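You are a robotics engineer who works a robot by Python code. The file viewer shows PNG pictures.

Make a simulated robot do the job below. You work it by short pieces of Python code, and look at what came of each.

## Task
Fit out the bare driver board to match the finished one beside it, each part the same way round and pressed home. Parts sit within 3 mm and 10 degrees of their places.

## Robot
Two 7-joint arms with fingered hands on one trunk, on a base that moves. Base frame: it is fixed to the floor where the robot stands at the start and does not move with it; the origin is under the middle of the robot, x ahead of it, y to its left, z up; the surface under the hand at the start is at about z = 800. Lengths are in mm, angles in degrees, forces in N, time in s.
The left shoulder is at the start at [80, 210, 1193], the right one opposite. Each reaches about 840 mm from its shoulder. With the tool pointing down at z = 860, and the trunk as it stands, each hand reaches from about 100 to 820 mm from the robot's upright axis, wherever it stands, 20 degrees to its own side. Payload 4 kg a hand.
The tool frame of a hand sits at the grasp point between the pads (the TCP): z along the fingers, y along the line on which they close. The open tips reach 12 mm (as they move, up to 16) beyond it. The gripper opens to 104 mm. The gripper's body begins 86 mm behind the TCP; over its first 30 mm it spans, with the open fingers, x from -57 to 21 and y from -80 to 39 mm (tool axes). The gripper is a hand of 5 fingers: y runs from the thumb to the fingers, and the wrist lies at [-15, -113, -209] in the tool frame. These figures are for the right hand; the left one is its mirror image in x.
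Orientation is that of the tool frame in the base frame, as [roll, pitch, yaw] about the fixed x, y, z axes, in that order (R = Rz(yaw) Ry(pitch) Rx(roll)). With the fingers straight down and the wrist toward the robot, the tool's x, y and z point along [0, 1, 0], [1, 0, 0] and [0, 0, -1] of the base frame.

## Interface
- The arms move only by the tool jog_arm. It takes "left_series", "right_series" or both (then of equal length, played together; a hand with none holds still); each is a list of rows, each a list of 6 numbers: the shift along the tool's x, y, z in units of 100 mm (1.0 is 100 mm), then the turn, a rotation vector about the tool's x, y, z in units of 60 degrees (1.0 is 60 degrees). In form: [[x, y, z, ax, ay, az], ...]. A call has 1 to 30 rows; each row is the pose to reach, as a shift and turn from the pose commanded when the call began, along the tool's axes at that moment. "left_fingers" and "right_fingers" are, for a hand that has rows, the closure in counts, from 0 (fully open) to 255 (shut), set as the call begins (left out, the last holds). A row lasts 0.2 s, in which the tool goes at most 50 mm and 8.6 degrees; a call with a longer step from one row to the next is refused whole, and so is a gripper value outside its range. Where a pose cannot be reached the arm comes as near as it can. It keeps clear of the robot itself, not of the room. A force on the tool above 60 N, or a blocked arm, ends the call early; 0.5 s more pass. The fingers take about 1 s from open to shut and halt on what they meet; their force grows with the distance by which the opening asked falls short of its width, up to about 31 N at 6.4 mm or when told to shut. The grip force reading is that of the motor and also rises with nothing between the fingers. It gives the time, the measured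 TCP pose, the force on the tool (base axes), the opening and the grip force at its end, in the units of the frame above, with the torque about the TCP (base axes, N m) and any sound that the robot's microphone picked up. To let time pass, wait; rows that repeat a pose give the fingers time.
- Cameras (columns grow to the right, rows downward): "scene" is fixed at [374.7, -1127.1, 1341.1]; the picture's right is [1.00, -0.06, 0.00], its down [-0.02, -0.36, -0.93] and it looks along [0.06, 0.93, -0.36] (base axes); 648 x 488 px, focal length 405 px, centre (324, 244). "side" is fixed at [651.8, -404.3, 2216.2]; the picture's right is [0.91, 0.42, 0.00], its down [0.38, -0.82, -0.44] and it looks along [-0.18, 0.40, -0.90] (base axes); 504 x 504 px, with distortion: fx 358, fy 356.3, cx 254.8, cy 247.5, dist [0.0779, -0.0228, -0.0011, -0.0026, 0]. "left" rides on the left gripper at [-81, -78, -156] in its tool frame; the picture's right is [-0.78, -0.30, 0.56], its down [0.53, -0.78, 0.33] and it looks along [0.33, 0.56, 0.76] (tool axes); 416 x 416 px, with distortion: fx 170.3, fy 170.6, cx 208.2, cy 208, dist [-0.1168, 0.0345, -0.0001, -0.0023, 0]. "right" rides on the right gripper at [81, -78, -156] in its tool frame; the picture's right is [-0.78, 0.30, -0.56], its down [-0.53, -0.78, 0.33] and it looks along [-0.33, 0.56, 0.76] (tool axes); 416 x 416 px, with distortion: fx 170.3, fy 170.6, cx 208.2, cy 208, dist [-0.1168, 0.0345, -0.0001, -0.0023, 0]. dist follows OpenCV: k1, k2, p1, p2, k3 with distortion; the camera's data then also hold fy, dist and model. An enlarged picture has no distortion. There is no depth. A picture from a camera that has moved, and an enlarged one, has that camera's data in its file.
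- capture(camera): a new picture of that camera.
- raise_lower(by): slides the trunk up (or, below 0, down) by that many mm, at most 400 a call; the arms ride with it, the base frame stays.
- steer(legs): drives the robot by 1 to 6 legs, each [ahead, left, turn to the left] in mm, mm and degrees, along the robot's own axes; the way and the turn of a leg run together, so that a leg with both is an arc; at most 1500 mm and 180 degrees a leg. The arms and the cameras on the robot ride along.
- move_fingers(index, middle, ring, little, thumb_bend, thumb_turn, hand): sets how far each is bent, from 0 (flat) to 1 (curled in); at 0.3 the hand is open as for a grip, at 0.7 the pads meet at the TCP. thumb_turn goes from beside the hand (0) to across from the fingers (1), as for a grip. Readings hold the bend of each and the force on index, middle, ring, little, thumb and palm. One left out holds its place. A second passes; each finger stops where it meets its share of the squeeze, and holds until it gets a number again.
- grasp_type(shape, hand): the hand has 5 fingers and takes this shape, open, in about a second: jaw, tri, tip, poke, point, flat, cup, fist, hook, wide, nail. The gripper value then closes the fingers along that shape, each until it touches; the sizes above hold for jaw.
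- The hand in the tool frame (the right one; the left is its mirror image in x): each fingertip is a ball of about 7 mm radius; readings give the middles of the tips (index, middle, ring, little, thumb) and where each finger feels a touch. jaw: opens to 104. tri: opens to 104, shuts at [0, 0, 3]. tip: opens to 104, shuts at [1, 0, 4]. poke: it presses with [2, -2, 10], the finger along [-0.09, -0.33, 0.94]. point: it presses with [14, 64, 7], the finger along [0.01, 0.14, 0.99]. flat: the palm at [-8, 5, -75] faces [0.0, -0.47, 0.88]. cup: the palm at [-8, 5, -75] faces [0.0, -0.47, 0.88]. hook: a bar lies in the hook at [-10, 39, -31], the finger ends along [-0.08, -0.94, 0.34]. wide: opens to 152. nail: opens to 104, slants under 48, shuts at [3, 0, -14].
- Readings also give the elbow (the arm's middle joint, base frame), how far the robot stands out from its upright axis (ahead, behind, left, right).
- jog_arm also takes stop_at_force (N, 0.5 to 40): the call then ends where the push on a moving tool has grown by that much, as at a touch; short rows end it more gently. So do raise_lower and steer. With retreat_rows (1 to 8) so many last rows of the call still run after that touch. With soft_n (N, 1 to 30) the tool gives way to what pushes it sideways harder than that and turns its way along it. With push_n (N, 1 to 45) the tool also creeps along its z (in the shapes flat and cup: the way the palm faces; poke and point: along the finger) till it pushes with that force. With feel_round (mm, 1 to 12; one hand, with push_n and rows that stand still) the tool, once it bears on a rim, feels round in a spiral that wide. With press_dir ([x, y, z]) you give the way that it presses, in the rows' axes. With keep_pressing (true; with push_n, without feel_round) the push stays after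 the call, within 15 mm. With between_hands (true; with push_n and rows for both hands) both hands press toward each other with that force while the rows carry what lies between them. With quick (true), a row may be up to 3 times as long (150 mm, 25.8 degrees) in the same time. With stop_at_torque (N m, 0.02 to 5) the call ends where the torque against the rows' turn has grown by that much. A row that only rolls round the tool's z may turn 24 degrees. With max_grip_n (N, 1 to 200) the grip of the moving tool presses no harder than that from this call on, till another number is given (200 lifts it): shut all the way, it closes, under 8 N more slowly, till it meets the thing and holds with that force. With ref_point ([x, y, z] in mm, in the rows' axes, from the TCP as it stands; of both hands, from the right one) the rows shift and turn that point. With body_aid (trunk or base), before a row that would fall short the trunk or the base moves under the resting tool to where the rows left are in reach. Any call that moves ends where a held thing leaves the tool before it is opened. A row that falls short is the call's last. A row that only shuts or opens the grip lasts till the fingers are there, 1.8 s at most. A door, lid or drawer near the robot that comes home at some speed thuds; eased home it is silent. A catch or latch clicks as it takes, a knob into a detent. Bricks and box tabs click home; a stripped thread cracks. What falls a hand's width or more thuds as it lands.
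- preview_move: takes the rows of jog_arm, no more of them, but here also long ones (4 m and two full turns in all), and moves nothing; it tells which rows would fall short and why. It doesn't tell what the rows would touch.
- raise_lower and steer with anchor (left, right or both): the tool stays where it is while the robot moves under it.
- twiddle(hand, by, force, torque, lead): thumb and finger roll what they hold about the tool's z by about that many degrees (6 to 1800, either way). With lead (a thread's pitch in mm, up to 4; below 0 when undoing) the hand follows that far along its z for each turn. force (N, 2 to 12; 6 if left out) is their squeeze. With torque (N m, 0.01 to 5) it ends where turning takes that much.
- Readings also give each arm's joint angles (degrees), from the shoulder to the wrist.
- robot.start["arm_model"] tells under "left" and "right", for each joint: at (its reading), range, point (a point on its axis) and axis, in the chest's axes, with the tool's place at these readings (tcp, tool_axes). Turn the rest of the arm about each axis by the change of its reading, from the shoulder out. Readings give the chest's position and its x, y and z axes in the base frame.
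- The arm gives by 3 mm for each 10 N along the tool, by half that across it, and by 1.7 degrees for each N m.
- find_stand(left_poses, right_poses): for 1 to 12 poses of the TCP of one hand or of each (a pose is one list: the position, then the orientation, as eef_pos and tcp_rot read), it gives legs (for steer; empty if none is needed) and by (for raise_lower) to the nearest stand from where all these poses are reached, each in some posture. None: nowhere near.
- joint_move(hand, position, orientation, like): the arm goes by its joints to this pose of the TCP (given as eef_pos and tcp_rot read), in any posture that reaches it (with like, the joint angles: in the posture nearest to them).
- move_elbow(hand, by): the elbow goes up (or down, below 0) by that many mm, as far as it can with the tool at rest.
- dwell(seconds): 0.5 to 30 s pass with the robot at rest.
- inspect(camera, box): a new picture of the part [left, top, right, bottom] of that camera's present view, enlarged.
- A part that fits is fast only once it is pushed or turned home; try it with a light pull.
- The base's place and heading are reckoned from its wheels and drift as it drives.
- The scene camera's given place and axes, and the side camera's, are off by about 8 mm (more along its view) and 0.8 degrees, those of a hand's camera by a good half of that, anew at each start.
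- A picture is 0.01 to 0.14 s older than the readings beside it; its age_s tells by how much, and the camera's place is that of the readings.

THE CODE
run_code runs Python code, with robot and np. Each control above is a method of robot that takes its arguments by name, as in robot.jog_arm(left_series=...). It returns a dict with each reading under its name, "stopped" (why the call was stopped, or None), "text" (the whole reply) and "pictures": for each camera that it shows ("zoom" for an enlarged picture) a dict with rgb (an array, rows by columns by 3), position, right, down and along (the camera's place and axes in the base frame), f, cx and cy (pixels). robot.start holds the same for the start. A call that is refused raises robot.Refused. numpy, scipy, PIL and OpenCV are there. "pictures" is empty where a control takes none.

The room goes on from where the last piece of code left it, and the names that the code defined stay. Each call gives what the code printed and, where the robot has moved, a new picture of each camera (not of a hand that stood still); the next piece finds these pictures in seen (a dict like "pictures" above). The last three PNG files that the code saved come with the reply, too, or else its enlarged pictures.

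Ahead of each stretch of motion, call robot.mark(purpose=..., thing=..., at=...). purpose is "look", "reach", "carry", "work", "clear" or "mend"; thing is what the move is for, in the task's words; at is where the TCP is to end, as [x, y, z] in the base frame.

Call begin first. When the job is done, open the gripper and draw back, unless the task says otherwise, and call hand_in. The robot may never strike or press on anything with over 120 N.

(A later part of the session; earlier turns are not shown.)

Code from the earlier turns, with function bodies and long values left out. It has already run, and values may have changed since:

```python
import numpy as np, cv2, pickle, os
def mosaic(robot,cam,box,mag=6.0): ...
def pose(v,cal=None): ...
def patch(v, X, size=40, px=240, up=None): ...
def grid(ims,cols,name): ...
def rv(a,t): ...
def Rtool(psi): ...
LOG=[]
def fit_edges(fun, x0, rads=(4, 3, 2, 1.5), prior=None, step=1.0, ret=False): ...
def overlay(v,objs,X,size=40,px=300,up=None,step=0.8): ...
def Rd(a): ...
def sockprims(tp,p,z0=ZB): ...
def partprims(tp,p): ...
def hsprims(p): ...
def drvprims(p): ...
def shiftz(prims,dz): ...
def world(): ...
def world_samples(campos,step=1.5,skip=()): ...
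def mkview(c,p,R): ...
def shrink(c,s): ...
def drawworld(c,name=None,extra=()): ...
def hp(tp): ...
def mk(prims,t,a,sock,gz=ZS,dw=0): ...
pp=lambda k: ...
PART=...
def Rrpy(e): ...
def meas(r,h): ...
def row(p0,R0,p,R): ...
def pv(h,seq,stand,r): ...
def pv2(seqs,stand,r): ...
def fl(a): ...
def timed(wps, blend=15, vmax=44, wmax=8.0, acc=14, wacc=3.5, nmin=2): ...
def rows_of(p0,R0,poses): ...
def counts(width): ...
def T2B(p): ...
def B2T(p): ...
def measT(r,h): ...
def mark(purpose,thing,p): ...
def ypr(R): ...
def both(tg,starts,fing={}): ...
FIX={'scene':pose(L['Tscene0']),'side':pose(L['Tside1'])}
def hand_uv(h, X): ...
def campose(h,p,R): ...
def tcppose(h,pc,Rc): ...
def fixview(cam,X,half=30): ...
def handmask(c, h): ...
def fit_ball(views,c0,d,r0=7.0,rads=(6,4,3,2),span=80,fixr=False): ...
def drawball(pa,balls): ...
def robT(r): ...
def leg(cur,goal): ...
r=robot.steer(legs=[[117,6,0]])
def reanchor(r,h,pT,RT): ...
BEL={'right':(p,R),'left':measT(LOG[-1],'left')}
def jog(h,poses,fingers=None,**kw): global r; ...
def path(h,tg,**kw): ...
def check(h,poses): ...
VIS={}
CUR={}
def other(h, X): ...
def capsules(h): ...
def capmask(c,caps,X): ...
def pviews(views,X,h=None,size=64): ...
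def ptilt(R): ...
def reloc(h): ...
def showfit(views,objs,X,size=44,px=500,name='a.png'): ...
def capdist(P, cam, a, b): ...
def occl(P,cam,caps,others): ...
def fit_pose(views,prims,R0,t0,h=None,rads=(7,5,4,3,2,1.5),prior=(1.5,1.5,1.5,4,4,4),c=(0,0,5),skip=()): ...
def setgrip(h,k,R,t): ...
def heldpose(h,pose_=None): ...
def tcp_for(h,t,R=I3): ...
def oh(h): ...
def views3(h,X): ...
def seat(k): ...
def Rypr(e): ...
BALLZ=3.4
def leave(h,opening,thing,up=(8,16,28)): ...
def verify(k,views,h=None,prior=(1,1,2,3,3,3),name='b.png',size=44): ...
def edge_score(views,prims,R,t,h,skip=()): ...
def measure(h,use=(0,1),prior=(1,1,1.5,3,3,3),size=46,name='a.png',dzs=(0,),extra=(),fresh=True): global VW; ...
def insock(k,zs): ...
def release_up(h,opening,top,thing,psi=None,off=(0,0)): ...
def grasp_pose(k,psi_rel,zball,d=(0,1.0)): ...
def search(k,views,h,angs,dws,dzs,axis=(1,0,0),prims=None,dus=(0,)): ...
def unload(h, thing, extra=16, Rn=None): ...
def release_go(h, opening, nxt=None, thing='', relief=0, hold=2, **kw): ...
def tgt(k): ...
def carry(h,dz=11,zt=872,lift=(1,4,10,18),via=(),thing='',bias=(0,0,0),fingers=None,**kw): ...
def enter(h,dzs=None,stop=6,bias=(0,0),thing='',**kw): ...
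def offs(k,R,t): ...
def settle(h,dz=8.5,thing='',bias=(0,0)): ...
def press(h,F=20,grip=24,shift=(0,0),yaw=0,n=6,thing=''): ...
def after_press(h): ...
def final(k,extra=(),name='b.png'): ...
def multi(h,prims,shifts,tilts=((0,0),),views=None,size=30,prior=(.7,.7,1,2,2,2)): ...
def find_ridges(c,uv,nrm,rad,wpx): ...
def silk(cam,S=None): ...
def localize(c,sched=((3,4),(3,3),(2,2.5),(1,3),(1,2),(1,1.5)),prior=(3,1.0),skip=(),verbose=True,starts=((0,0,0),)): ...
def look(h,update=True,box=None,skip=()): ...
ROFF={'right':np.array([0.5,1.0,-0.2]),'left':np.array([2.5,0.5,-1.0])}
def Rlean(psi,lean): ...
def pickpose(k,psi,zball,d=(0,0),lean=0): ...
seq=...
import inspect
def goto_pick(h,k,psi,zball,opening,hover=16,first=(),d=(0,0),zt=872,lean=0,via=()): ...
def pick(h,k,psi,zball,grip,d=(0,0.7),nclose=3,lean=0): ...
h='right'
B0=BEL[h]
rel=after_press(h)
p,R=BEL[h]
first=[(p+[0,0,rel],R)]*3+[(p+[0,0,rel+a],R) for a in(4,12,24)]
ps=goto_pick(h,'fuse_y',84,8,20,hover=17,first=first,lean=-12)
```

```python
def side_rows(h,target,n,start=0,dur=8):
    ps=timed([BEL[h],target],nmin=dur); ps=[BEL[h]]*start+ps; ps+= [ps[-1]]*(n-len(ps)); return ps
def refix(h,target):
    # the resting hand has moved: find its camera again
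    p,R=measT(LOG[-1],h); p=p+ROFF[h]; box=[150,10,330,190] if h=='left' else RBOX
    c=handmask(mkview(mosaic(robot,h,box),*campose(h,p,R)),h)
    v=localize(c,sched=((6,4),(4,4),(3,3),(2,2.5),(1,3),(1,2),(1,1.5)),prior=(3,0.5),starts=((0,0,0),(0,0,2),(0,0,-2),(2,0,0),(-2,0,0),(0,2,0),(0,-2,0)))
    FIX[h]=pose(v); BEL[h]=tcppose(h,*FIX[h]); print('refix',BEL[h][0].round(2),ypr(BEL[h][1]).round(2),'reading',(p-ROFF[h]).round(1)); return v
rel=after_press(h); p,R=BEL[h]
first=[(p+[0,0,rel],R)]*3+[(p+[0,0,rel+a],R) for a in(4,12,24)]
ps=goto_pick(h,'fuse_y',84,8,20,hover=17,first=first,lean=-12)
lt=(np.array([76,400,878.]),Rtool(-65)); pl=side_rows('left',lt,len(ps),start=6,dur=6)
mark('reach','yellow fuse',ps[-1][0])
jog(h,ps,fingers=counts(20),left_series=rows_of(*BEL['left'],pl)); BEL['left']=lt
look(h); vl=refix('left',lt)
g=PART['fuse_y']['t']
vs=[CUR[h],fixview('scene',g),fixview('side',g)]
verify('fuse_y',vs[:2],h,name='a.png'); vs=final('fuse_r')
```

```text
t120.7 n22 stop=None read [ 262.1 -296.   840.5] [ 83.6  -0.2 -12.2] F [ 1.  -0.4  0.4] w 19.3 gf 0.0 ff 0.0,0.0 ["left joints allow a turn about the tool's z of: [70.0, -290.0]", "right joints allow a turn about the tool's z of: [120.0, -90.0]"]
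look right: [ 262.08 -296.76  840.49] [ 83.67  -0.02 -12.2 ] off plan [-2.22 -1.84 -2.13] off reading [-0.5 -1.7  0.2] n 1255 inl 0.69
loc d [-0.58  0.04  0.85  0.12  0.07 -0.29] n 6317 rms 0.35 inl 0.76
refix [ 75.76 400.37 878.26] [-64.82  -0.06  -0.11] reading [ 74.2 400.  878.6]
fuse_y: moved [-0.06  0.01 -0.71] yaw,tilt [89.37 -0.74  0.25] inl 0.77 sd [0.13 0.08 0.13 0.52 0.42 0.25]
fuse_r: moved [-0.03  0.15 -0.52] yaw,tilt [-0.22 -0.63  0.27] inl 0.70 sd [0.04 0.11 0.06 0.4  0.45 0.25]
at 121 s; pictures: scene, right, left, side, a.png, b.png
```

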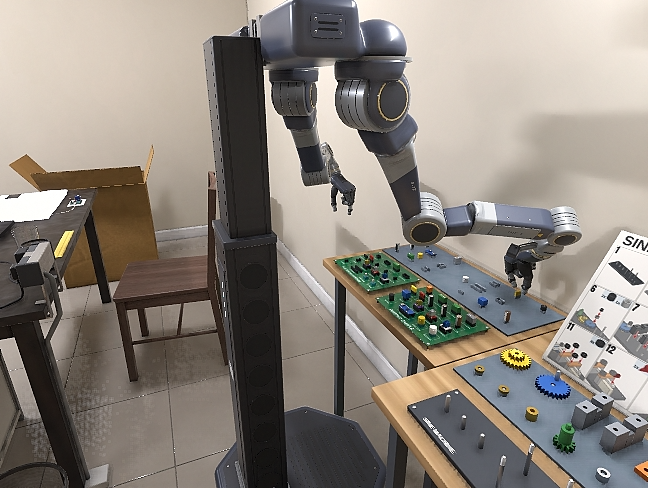

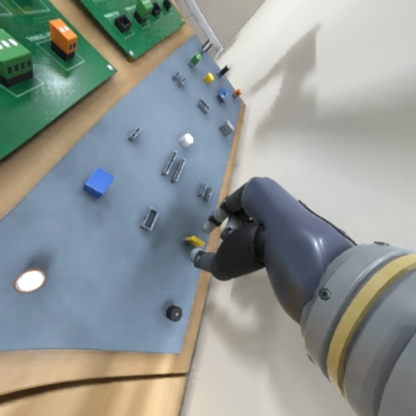

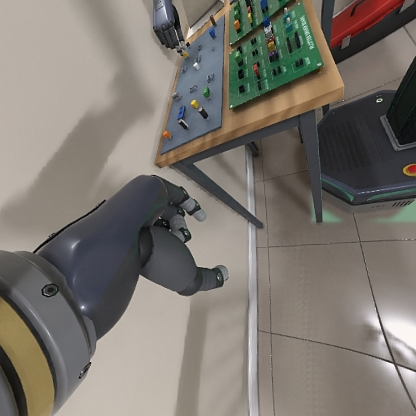

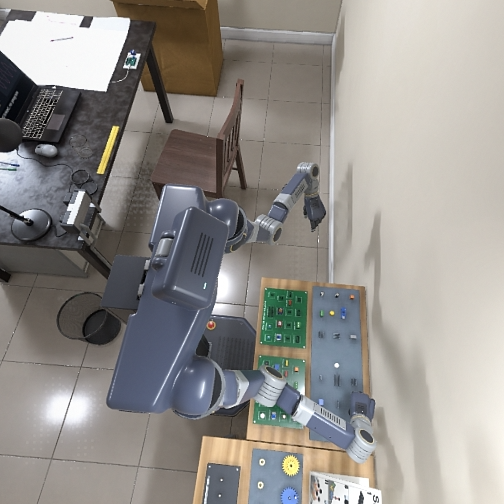

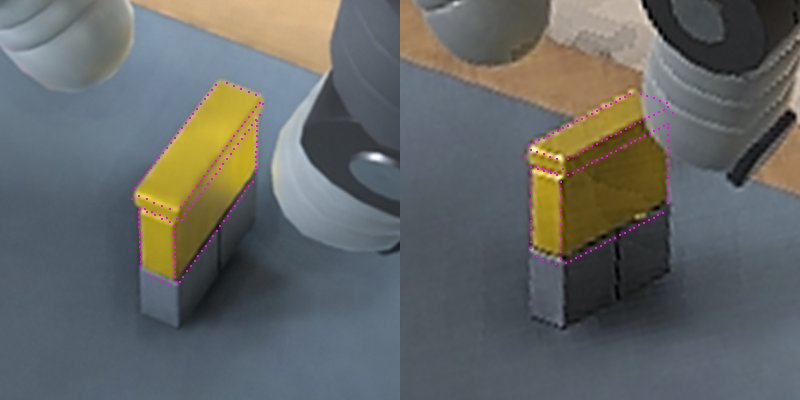

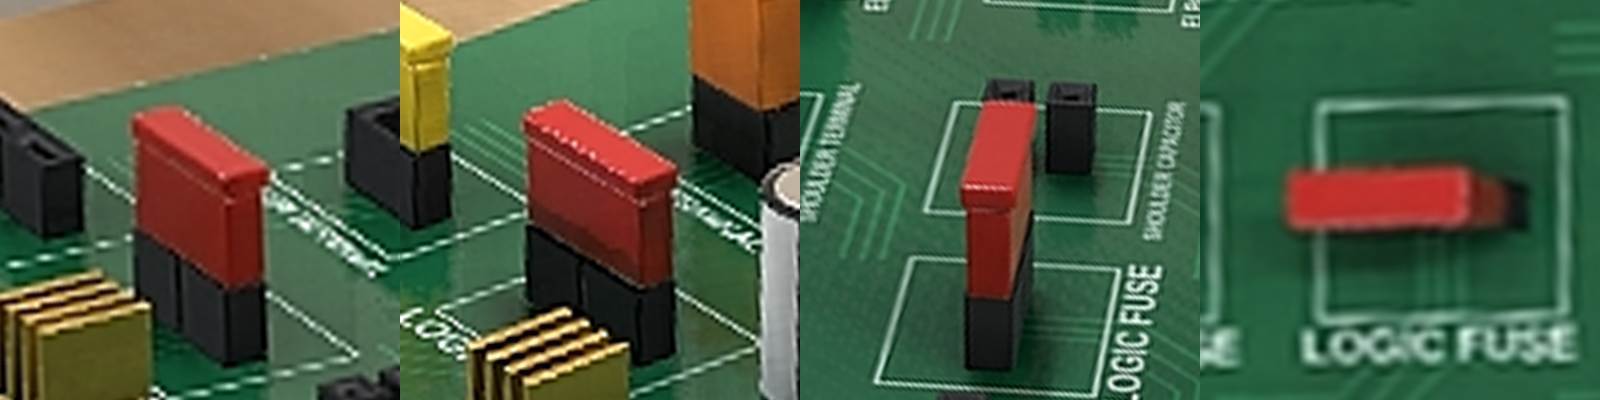

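```python
k='fuse_y'; mark('reach','yellow fuse',pickpose(k,84,8,(0,1),-12)[0])
pick(h,k,84,8,16,d=(0,1),nclose=4,lean=-12)
measure(h,use=(0,2));
```

```text
t121.8 n4 stop=None read [ 264.1 -293.9  825.4] [ 84.2   0.2 -11.9] F [ 0.2  0.3 -1.4] w 19.3 gf 0.0 ff 0.1,0.0 ["right joints allow a turn about the tool's z of: [110.0, -70.0]"]
look right: [ 263.85 -293.63  825.94] [ 84.23   0.13 -11.95] off plan [-0.55  0.3   0.32] off reading [-0.8 -0.8  0.7] n 1110 inl 0.70
t123.1 n4 stop=None read [ 264.6 -294.7  825.4] [ 83.7   0.1 -11.8] F [-0.4  0.4 -0.1] w 0.0 gf 16.5 ff 14.7,14.3 ["right joints allow a turn about the tool's z of: [110.0, -70.0]"]
look right: [ 264.35 -294.54  825.39] [ 83.71   0.17 -11.9 ] off plan [-0.05 -0.61 -0.23] off reading [-0.7 -0.9  0.2] n 1093 inl 0.69
[1.6, 6.3, 4.0] [-0.3, -6.6, 2.8]
fuse_y: off goal [ 247.41 -387.75   -5.9 ] yaw,tilt [88.23 -3.13 -1.92] score 0.83 inl 0.83 in tool [ 1.18 -0.06 10.79] change [-0.43  0.29 -0.21]
at 123 s; pictures: scene, right, side, a.png
```

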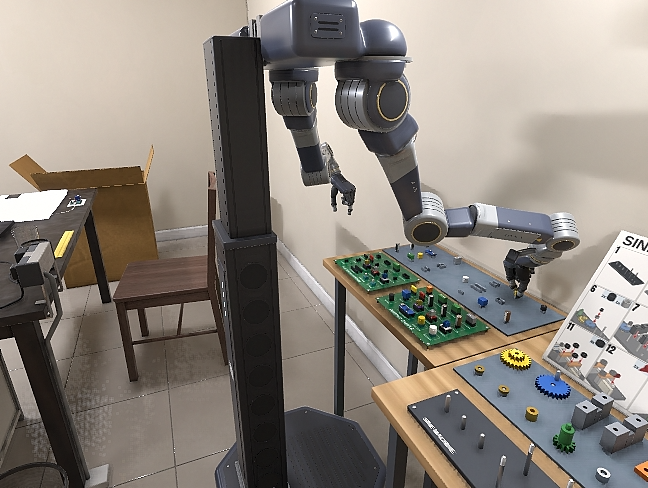

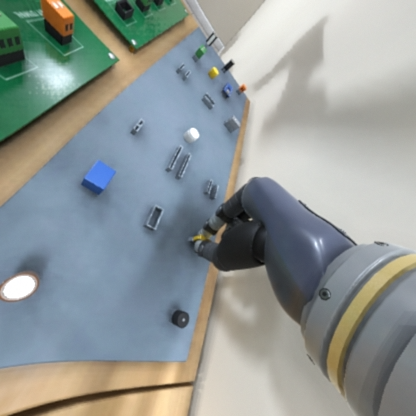

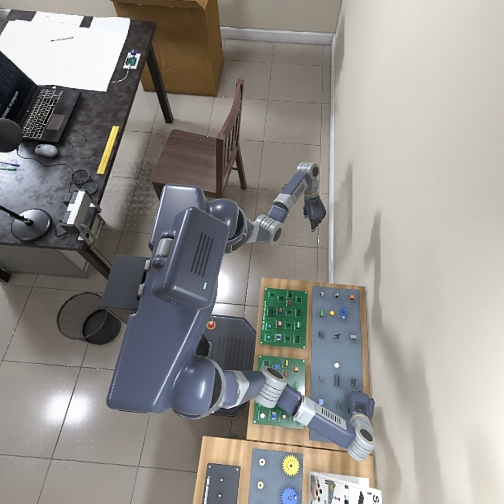

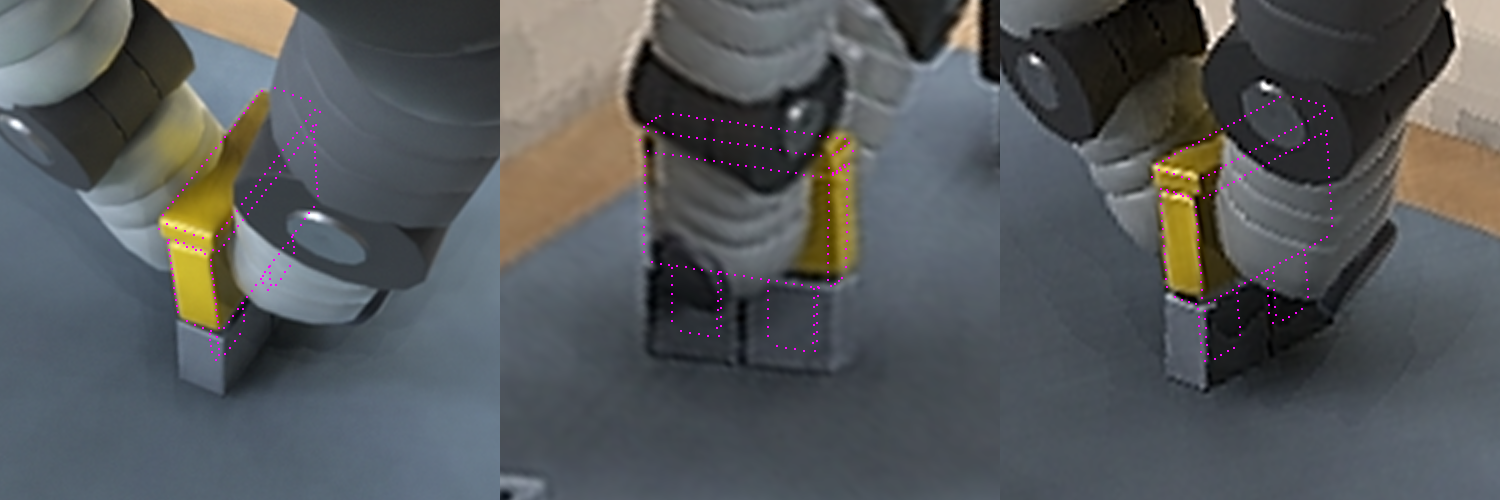

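```python
carry(h,dz=12,zt=872,thing='yellow fuse',bias=(-1,-1.5,0)); measure(h,use=(0,1));
```

```text
t127.5 n20 stop=None read [ 17.4  94.5 846.4] [-4.8 -2.5 -9.6] F [-0.3  0.3  0.4] w 0.0 gf 16.1 ff 16.3,16.5 ["right joints allow a turn about the tool's z of: [10.0, -160.0]"]
look right: [ 17.58  94.71 845.81] [-4.8  -2.37 -9.46] off plan [0.98 2.54 2.48] off reading [-0.3 -0.8 -0.4] n 2308 inl 0.65
fuse_y: off goal [-0.82  1.43 14.62] yaw,tilt [0.16 1.81 3.1 ] score 0.67 inl 0.62 in tool [ 1.44 -0.82 10.57] change [ 0.26 -0.76 -0.22]
at 128 s; pictures: scene, right, side, a.png
```

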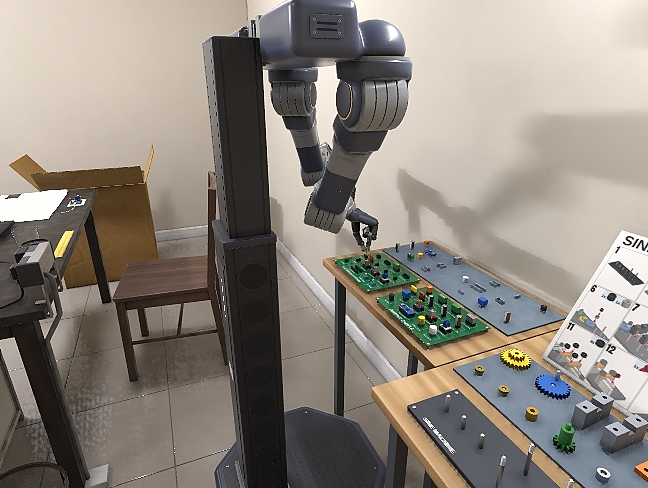

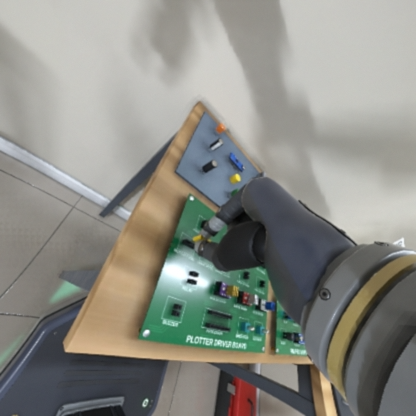

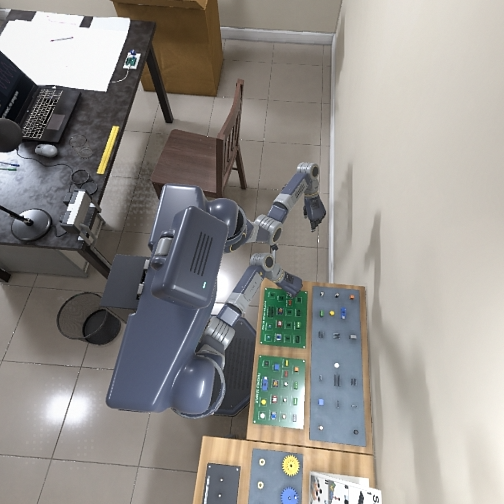

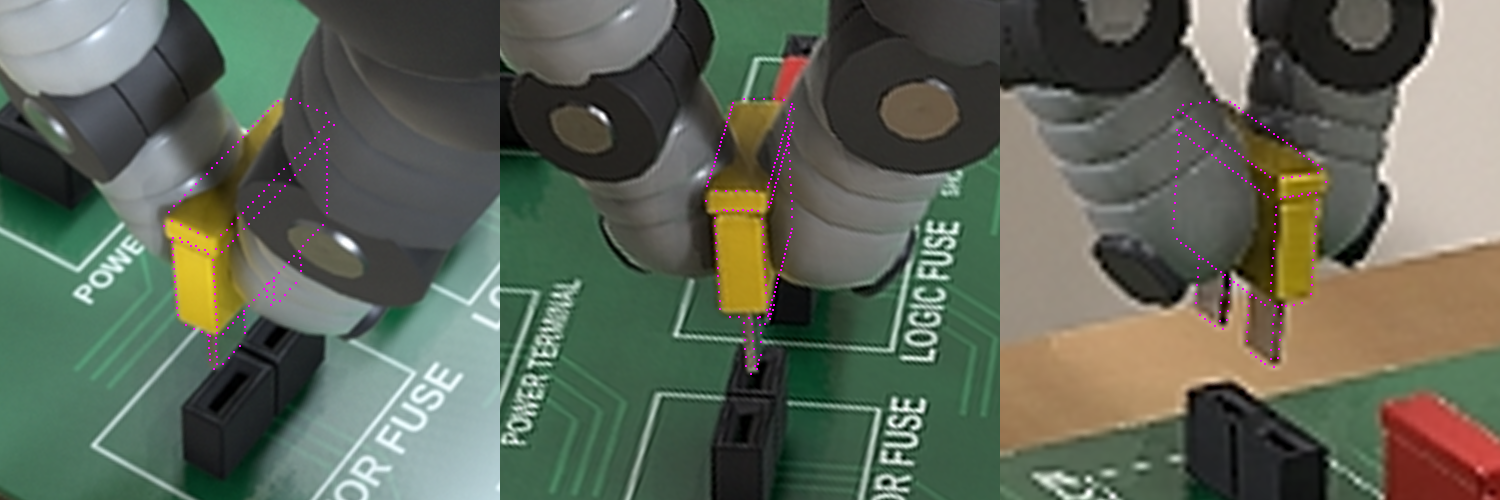

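```python
measure(h,use=(0,1,2),fresh=False); settle(h,8.7,'yellow fuse'); measure(h,use=(0,1,2));
```

```text
fuse_y: off goal [-0.73  1.45 14.6 ] yaw,tilt [0.85 1.77 3.13] score 0.68 inl 0.67 in tool [ 1.47 -0.74 10.58] change [0.03 0.08 0.01]
t128.3 n2 stop=None read [ 17.3  92.  839.8] [ -5.6  -5.9 -11.1] F [0.2 0.3 0.5] w 0.0 gf 16.1 ff 16.3,16.5 ["right joints allow a turn about the tool's z of: [20.0, -160.0]"]
look right: [ 18.65  93.07 839.61] [ -5.59  -5.83 -11.07] off plan [ 0.91 -0.53 -0.28] off reading [0.8 0.1 0. ] n 2274 inl 0.66
fuse_y: off goal [ 1.08 -0.79  8.48] yaw,tilt [-0.19 -0.46  0.04] score 0.72 inl 0.69 in tool [ 1.24 -0.58 10.58] change [-0.22  0.16 -0.  ]
at 128 s; pictures: scene, right, side, a.png
```

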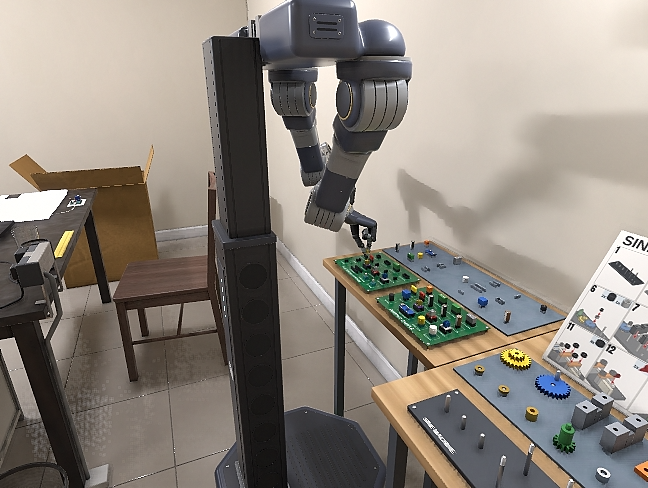

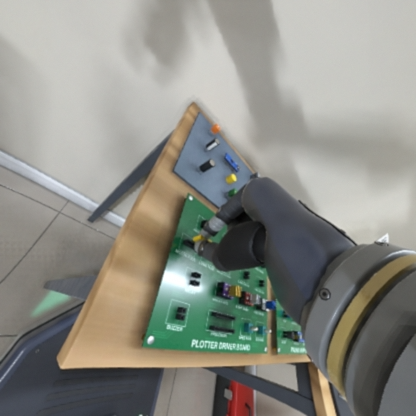

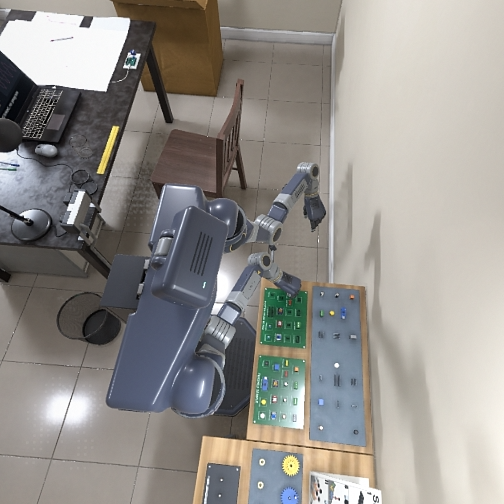

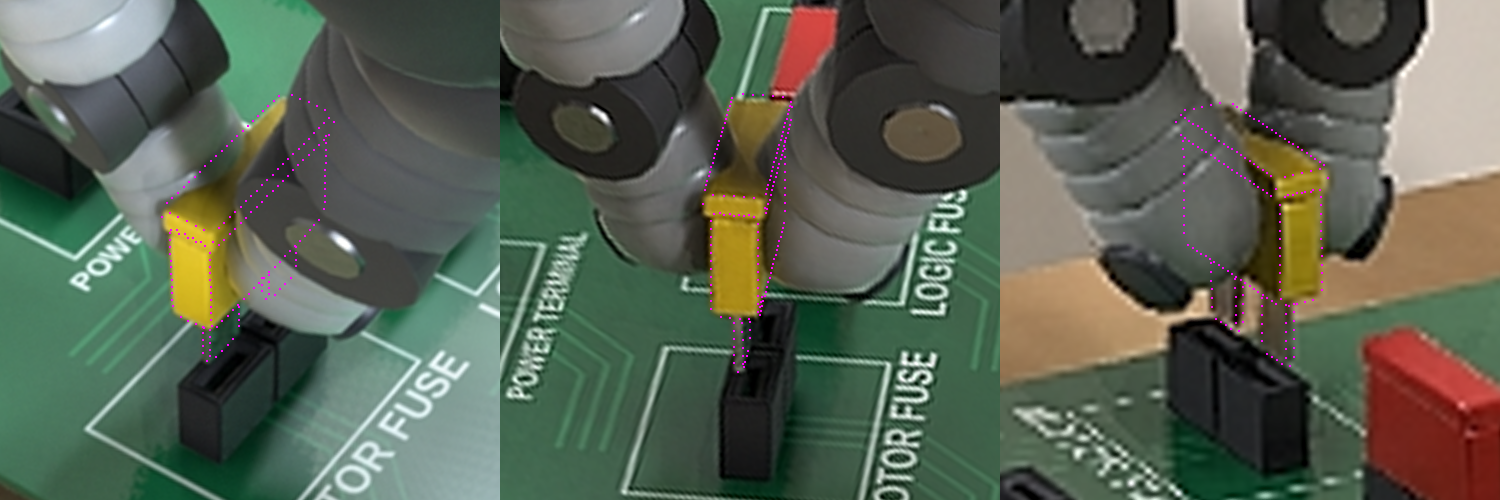

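```python
enter(h,dzs=[8.2,7.5,6,4.5,3.5],thing='yellow fuse'); measure(h,use=(0,1,2),extra=insock(k,(4,5,6)));
```

```text
t129.6 n5 stop=None read [ 16.5  92.6 835.9] [ -5.1  -6.1 -10.7] F [0.5 0.7 3.7] w 0.0 gf 16.3 ff 16.6,16.8 ["right joints allow a turn about the tool's z of: [20.0, -160.0]"]
look right: [ 17.67  94.02 836.38] [ -5.08  -5.98 -10.57] off plan [0.1  0.24 1.75] off reading [0.7 0.4 0.7] n 2118 inl 0.67
fuse_y: off goal [0.14 0.49 5.53] yaw,tilt [ 0.16  0.89 -0.22] score 0.69 inl 0.68 in tool [ 1.43 -0.57 10.26] change [ 0.19  0.01 -0.32]
at 130 s; pictures: scene, right, side, a.png
```

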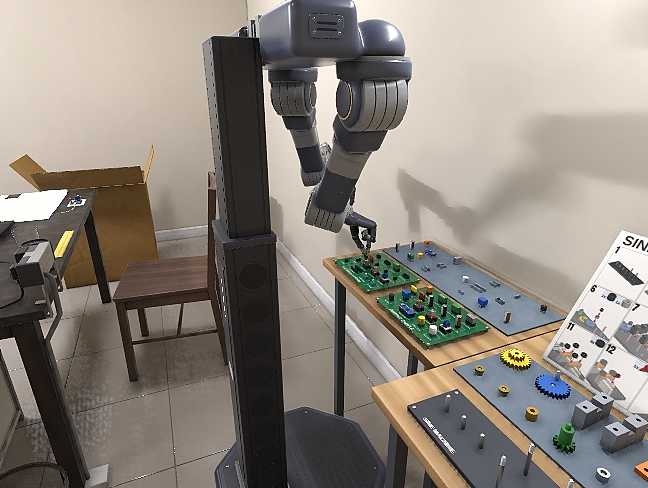

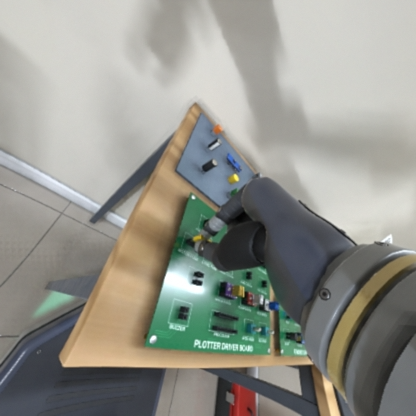

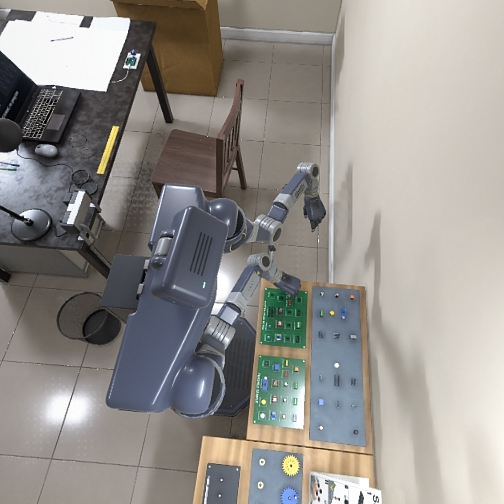

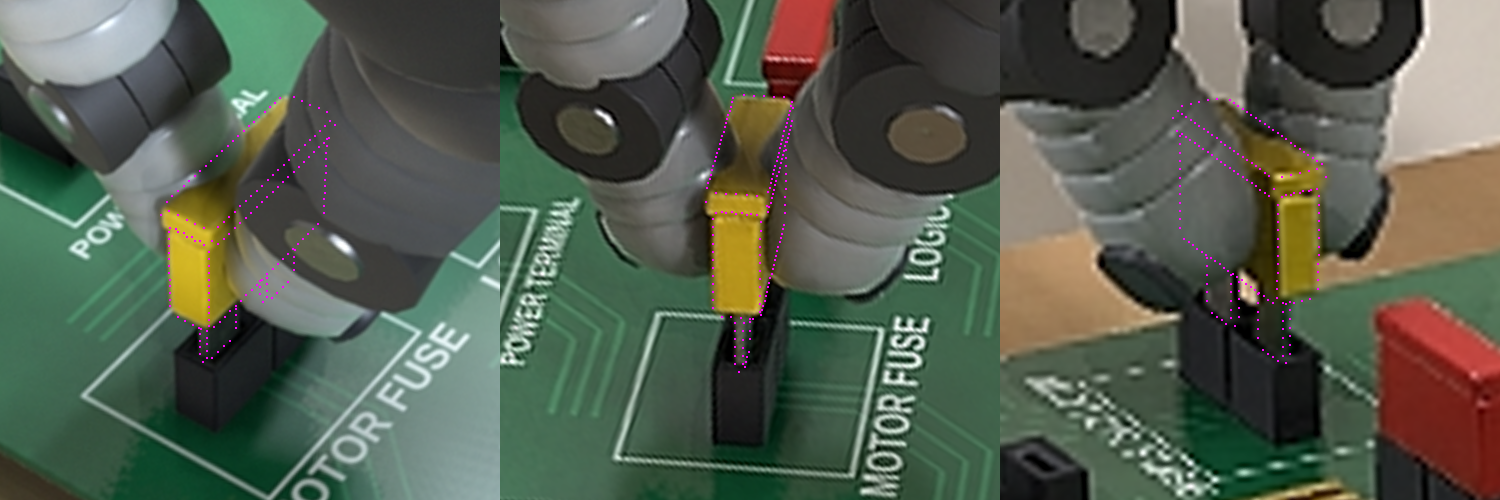

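```python
press(h,20,24,(0,-1),0,n=7,thing='yellow fuse'); measure(h,use=(0,1,2),extra=insock(k,(-0.5,1,2)));
```

```text
t131.3 n7 stop=None read [ 15.6  92.8 828. ] [ -5.2  -6.3 -10.3] F [-2.4 -2.4 18.4] w 0.0 gf 23.9 ff 25.8,28.9 ["right joints allow a turn about the tool's z of: [20.0, -160.0]", 'heard: snap']
look right: [ 17.53  94.84 828.24] [ -5.2   -6.3  -10.31] off plan [-0.04  2.07 -6.39] off reading [1.4 1.1 0.4] n 1927 inl 0.67
fuse_y: off goal [ 0.14  0.27 -0.67] yaw,tilt [ 0.91 -0.18  1.25] score 0.71 inl 0.73 in tool [ 0.03 -0.17  8.57] change [-1.4   0.4  -1.69]
at 131 s; pictures: scene, right, side, a.png
```

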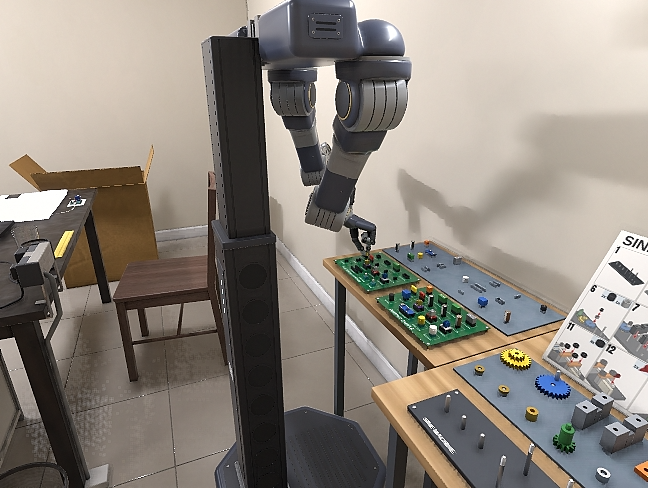

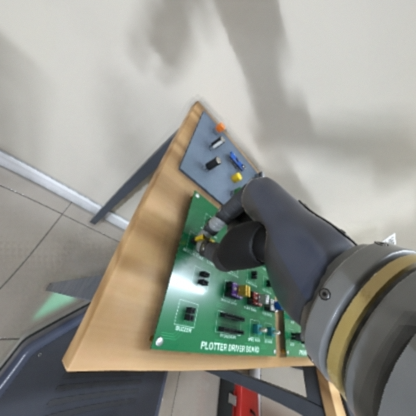

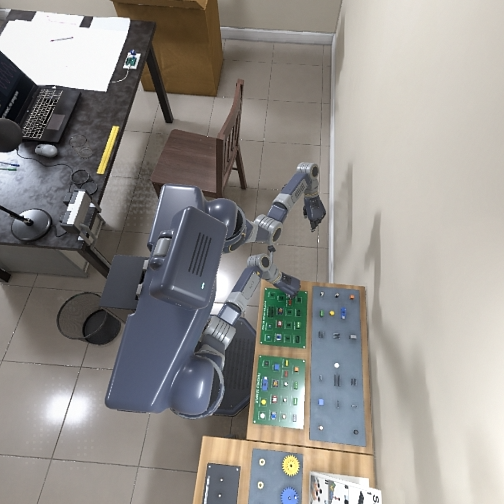

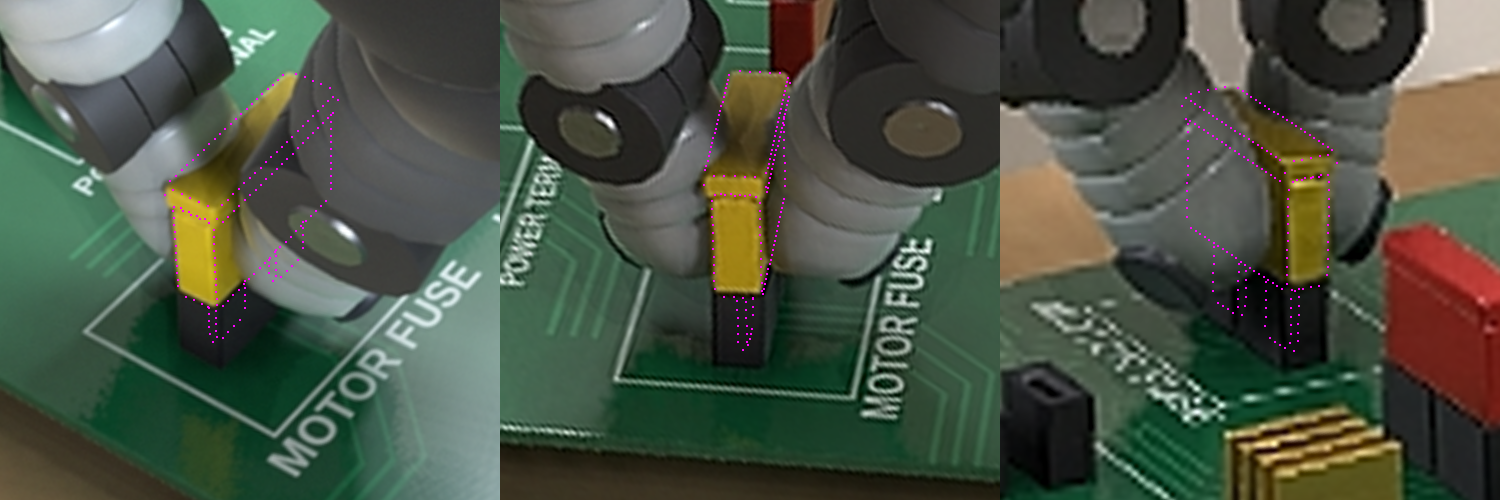

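```python
seat('fuse_y')
release_go(h,27,('relay',0,10),'relay',relief=after_press(h),hold=3,hover=19)
k='relay'; g=PART[k]['t']
vs=[CUR[h],fixview('scene',g),fixview('side',g)]
verify(k,vs[:2],h,name='a.png'); vs2=final('fuse_y')
s=PART[k]['goal']+[0,-270,0]
grid([patch(vs[0],g+[0,0,5],40,400),patch(vs[1],g+[0,0,5],40,400),patch(fixview('scene',s),s+[0,0,5],40,400),patch(vs[2],g+[0,0,5],40,400),patch(fixview('side',s),s+[0,0,5],40,400),patch(vs2[0],s+[0,0,5],40,400)],3,'c.png')
```

```text
t135.5 n19 stop=None read [ 143.6 -297.7  846.1] [-0.1  0.  -0.2] F [ 0.4 -1.  -0.2] w 27.8 gf 0.1 ff 0.1,0.0 ["right joints allow a turn about the tool's z of: [190.0, -60.0]"]
look right: [ 142.77 -296.01  846.21] [-0.09  0.01 -0.11] off plan [-2.23 -1.01 -0.49] off reading [-1.3  0.7  0.3] n 1801 inl 0.64
relay: moved [ 0.21 -0.12 -0.07] yaw,tilt [-0.02 -1.02 -1.62] inl 0.77 sd [0.04 0.04 0.06 0.29 0.26 0.28]
fuse_y: moved [-0.05  0.28 -0.58] yaw,tilt [-0.15  0.37  0.19] inl 0.76 sd [0.05 0.14 0.09 0.47 0.47 0.25]
at 135 s; pictures: scene, right, side, a.png, b.png, c.png
```

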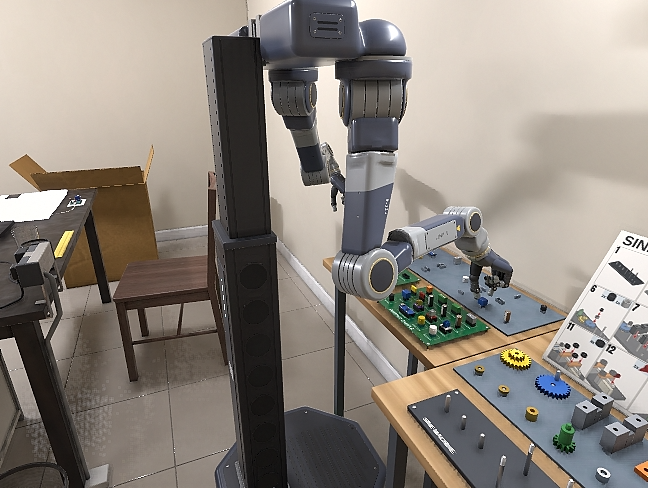

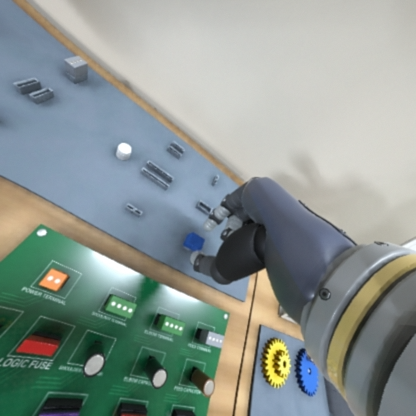

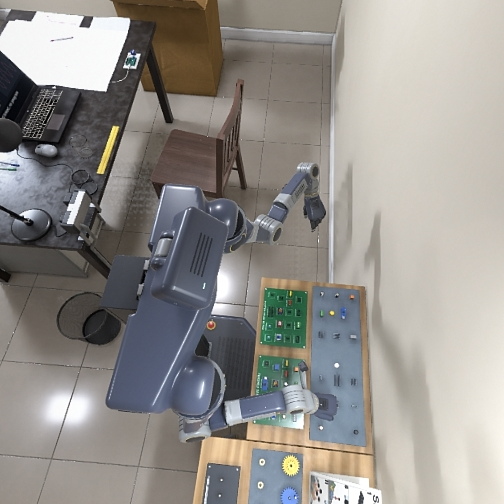

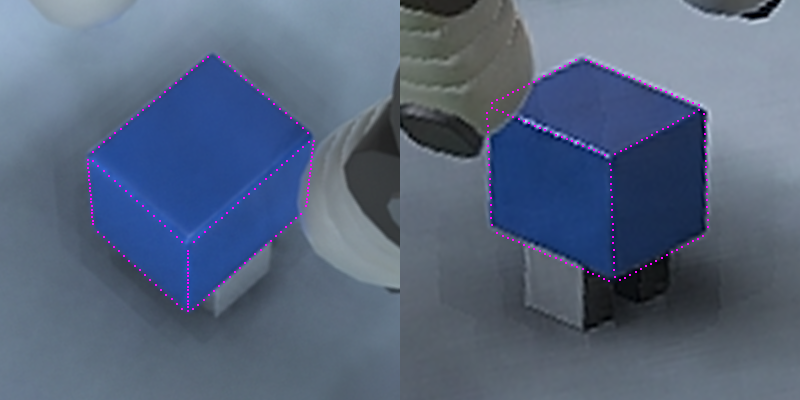

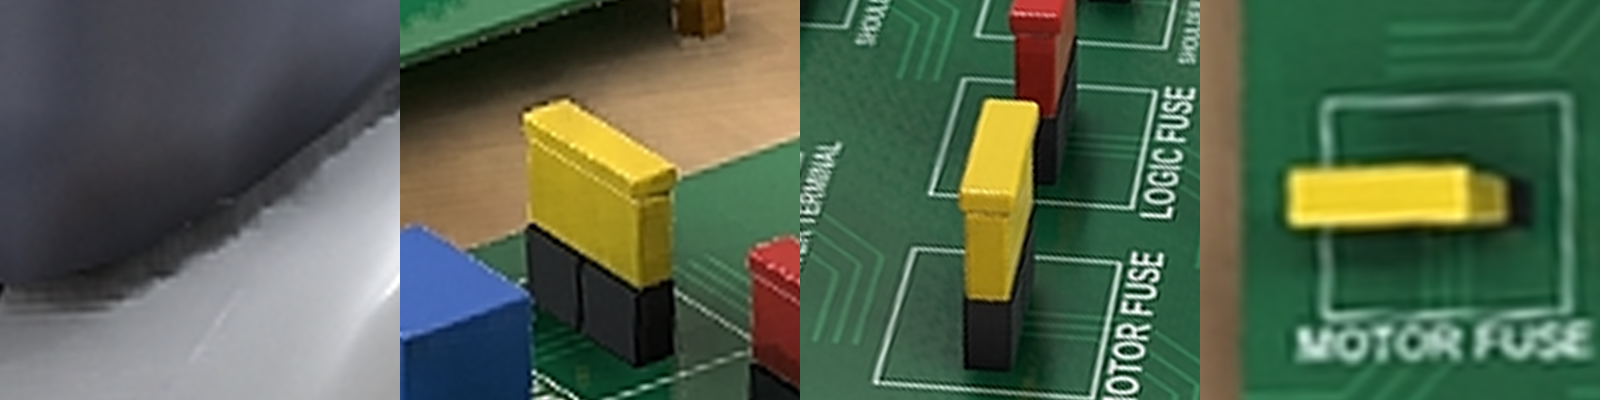

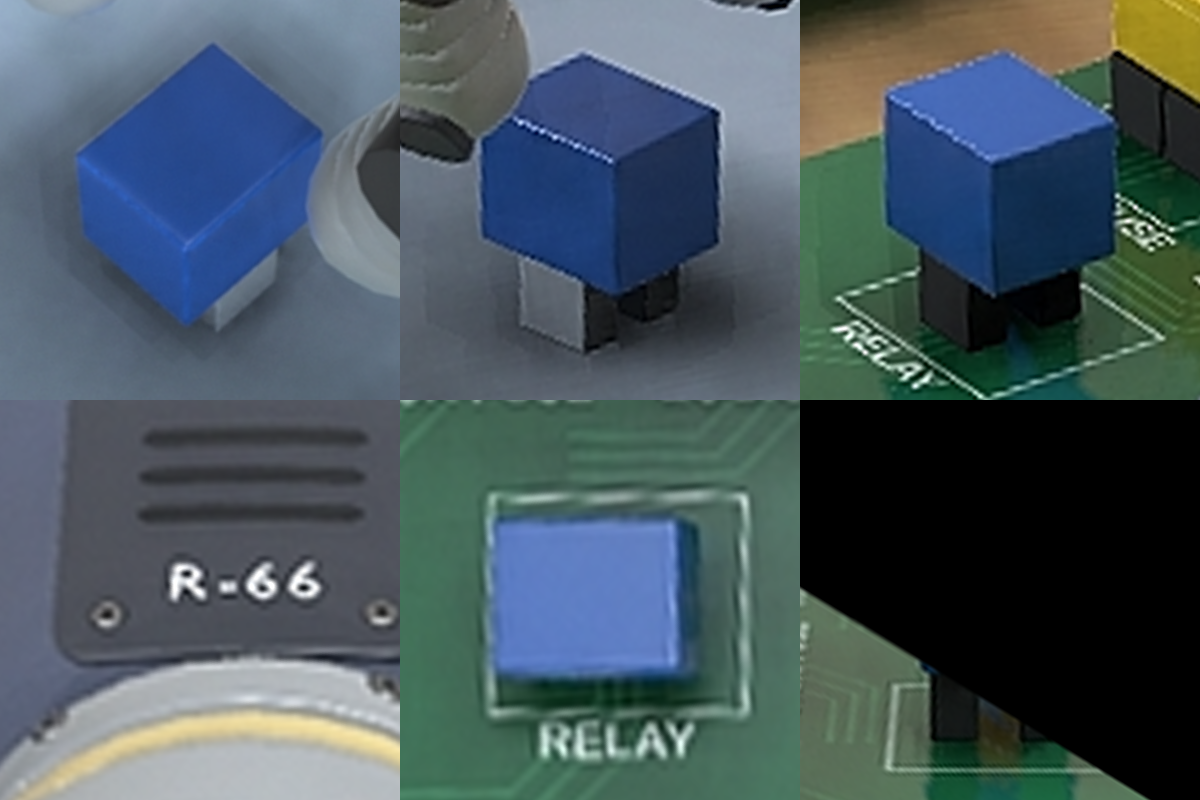

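```python
mark('reach','relay',pickpose(k,-4,10,(0,1))[0])
pick(h,k,-4,10,16,d=(0,1),nclose=4)
measure(h,use=(0,2));
```

```text
t136.9 n6 stop=None read [ 148.2 -295.3  828.8] [-3.7  0.2 -0. ] F [ 0.3 -0.6 -0.3] w 27.8 gf 0.0 ff 0.0,0.0 ["right joints allow a turn about the tool's z of: [180.0, -60.0]"]
look right: [ 146.88 -294.58  827.43] [-3.53  0.16  0.03] off plan [ 0.89  0.49 -0.27] off reading [-1.8 -0.3 -1.2] n 1557 inl 0.64
t138.2 n4 stop=None read [ 146.1 -295.9  828.6] [-4.2  0.2  0. ] F [ 0.4 -1.8 -0.3] w 11.3 gf 16.1 ff 14.3,14.2 ["right joints allow a turn about the tool's z of: [180.0, -60.0]"]
look right: [ 146.21 -294.54  827.62] [-4.03  0.2  -0.03] off plan [ 0.21  0.53 -0.08] off reading [-0.4  0.3 -0.8] n 1588 inl 0.63
[1.7, 11.2, 3.5] [0.7, -13.2, 2.6]
relay: off goal [ 163.59 -369.25   -5.17] yaw,tilt [ 1.89 -0.96  0.79] score 0.74 inl 0.70 in tool [ 0.25 -0.59 12.3 ] change [ 0.79  0.54 -1.03]
at 138 s; pictures: scene, right, side, a.png
```

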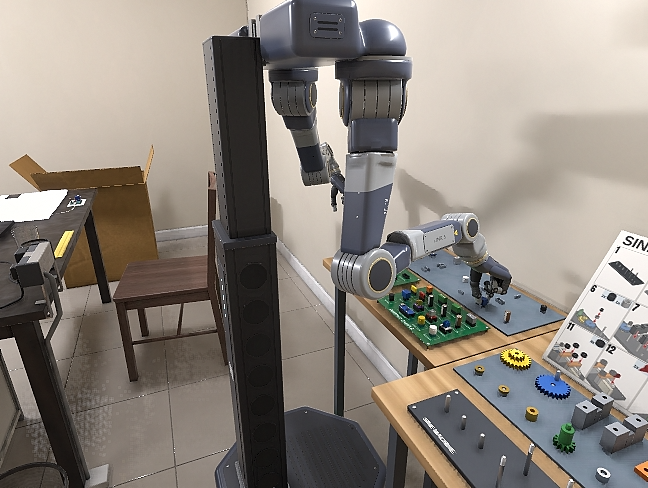

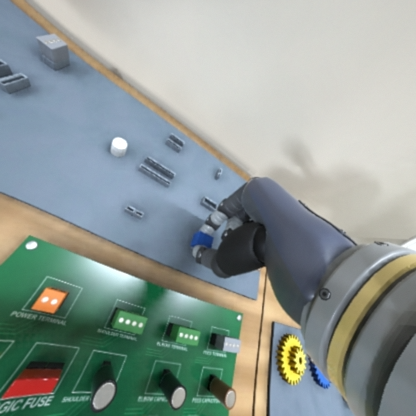

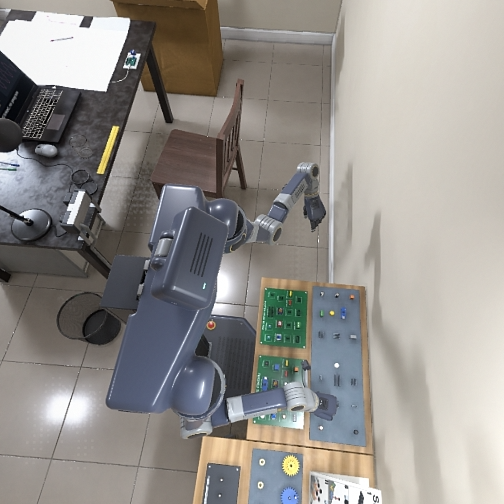

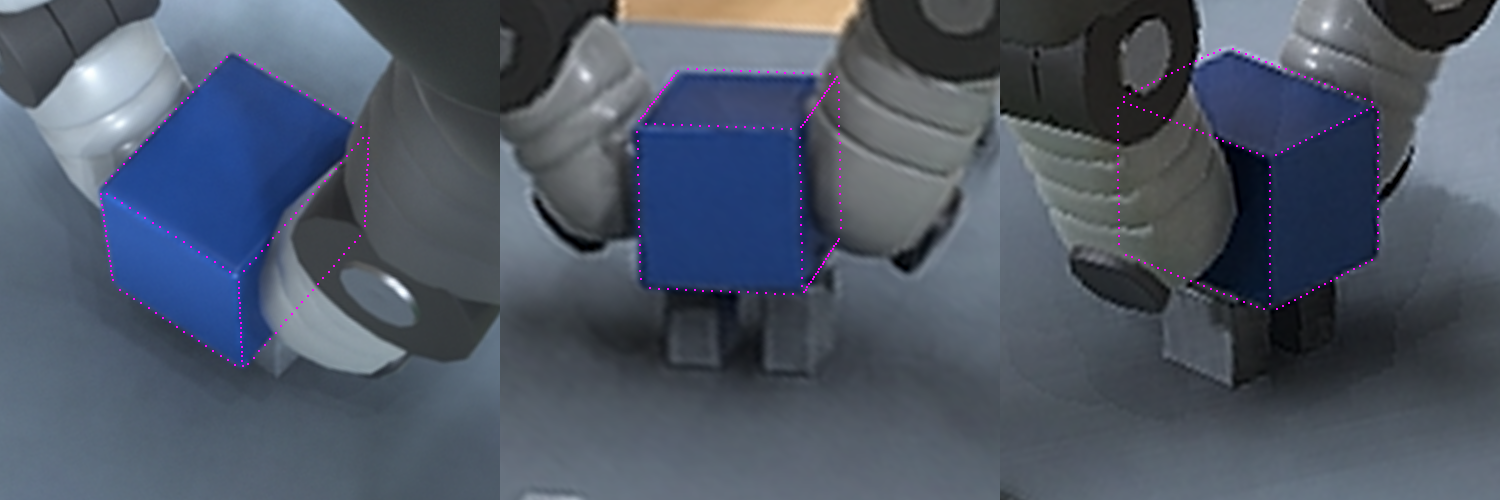

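```python
carry(h,dz=12,zt=874,thing='relay',bias=(-0.7,-2,-1)); measure(h,use=(0,1));
```

```text
t142.2 n17 stop=None read [-14.8  73.  843.1] [-5.8 -0.8  1. ] F [ 0.8  0.5 -1.2] w 8.9 gf 16.1 ff 15.0,15.1 ["right joints allow a turn about the tool's z of: [40.0, -210.0]"]
look right: [-14.6   74.03 843.75] [-5.86 -0.7   0.98] off plan [ 3.67  1.55 -0.05] off reading [-0.3 -0.   0.9] n 1766 inl 0.65
relay: off goal [ 2.66 -1.16 10.66] yaw,tilt [-4.69  0.01 -0.76] score 0.22 inl 0.60 in tool [-0.49 -0.87 12.58] change [-0.74 -0.28  0.28]
at 142 s; pictures: scene, right, side, a.png
```

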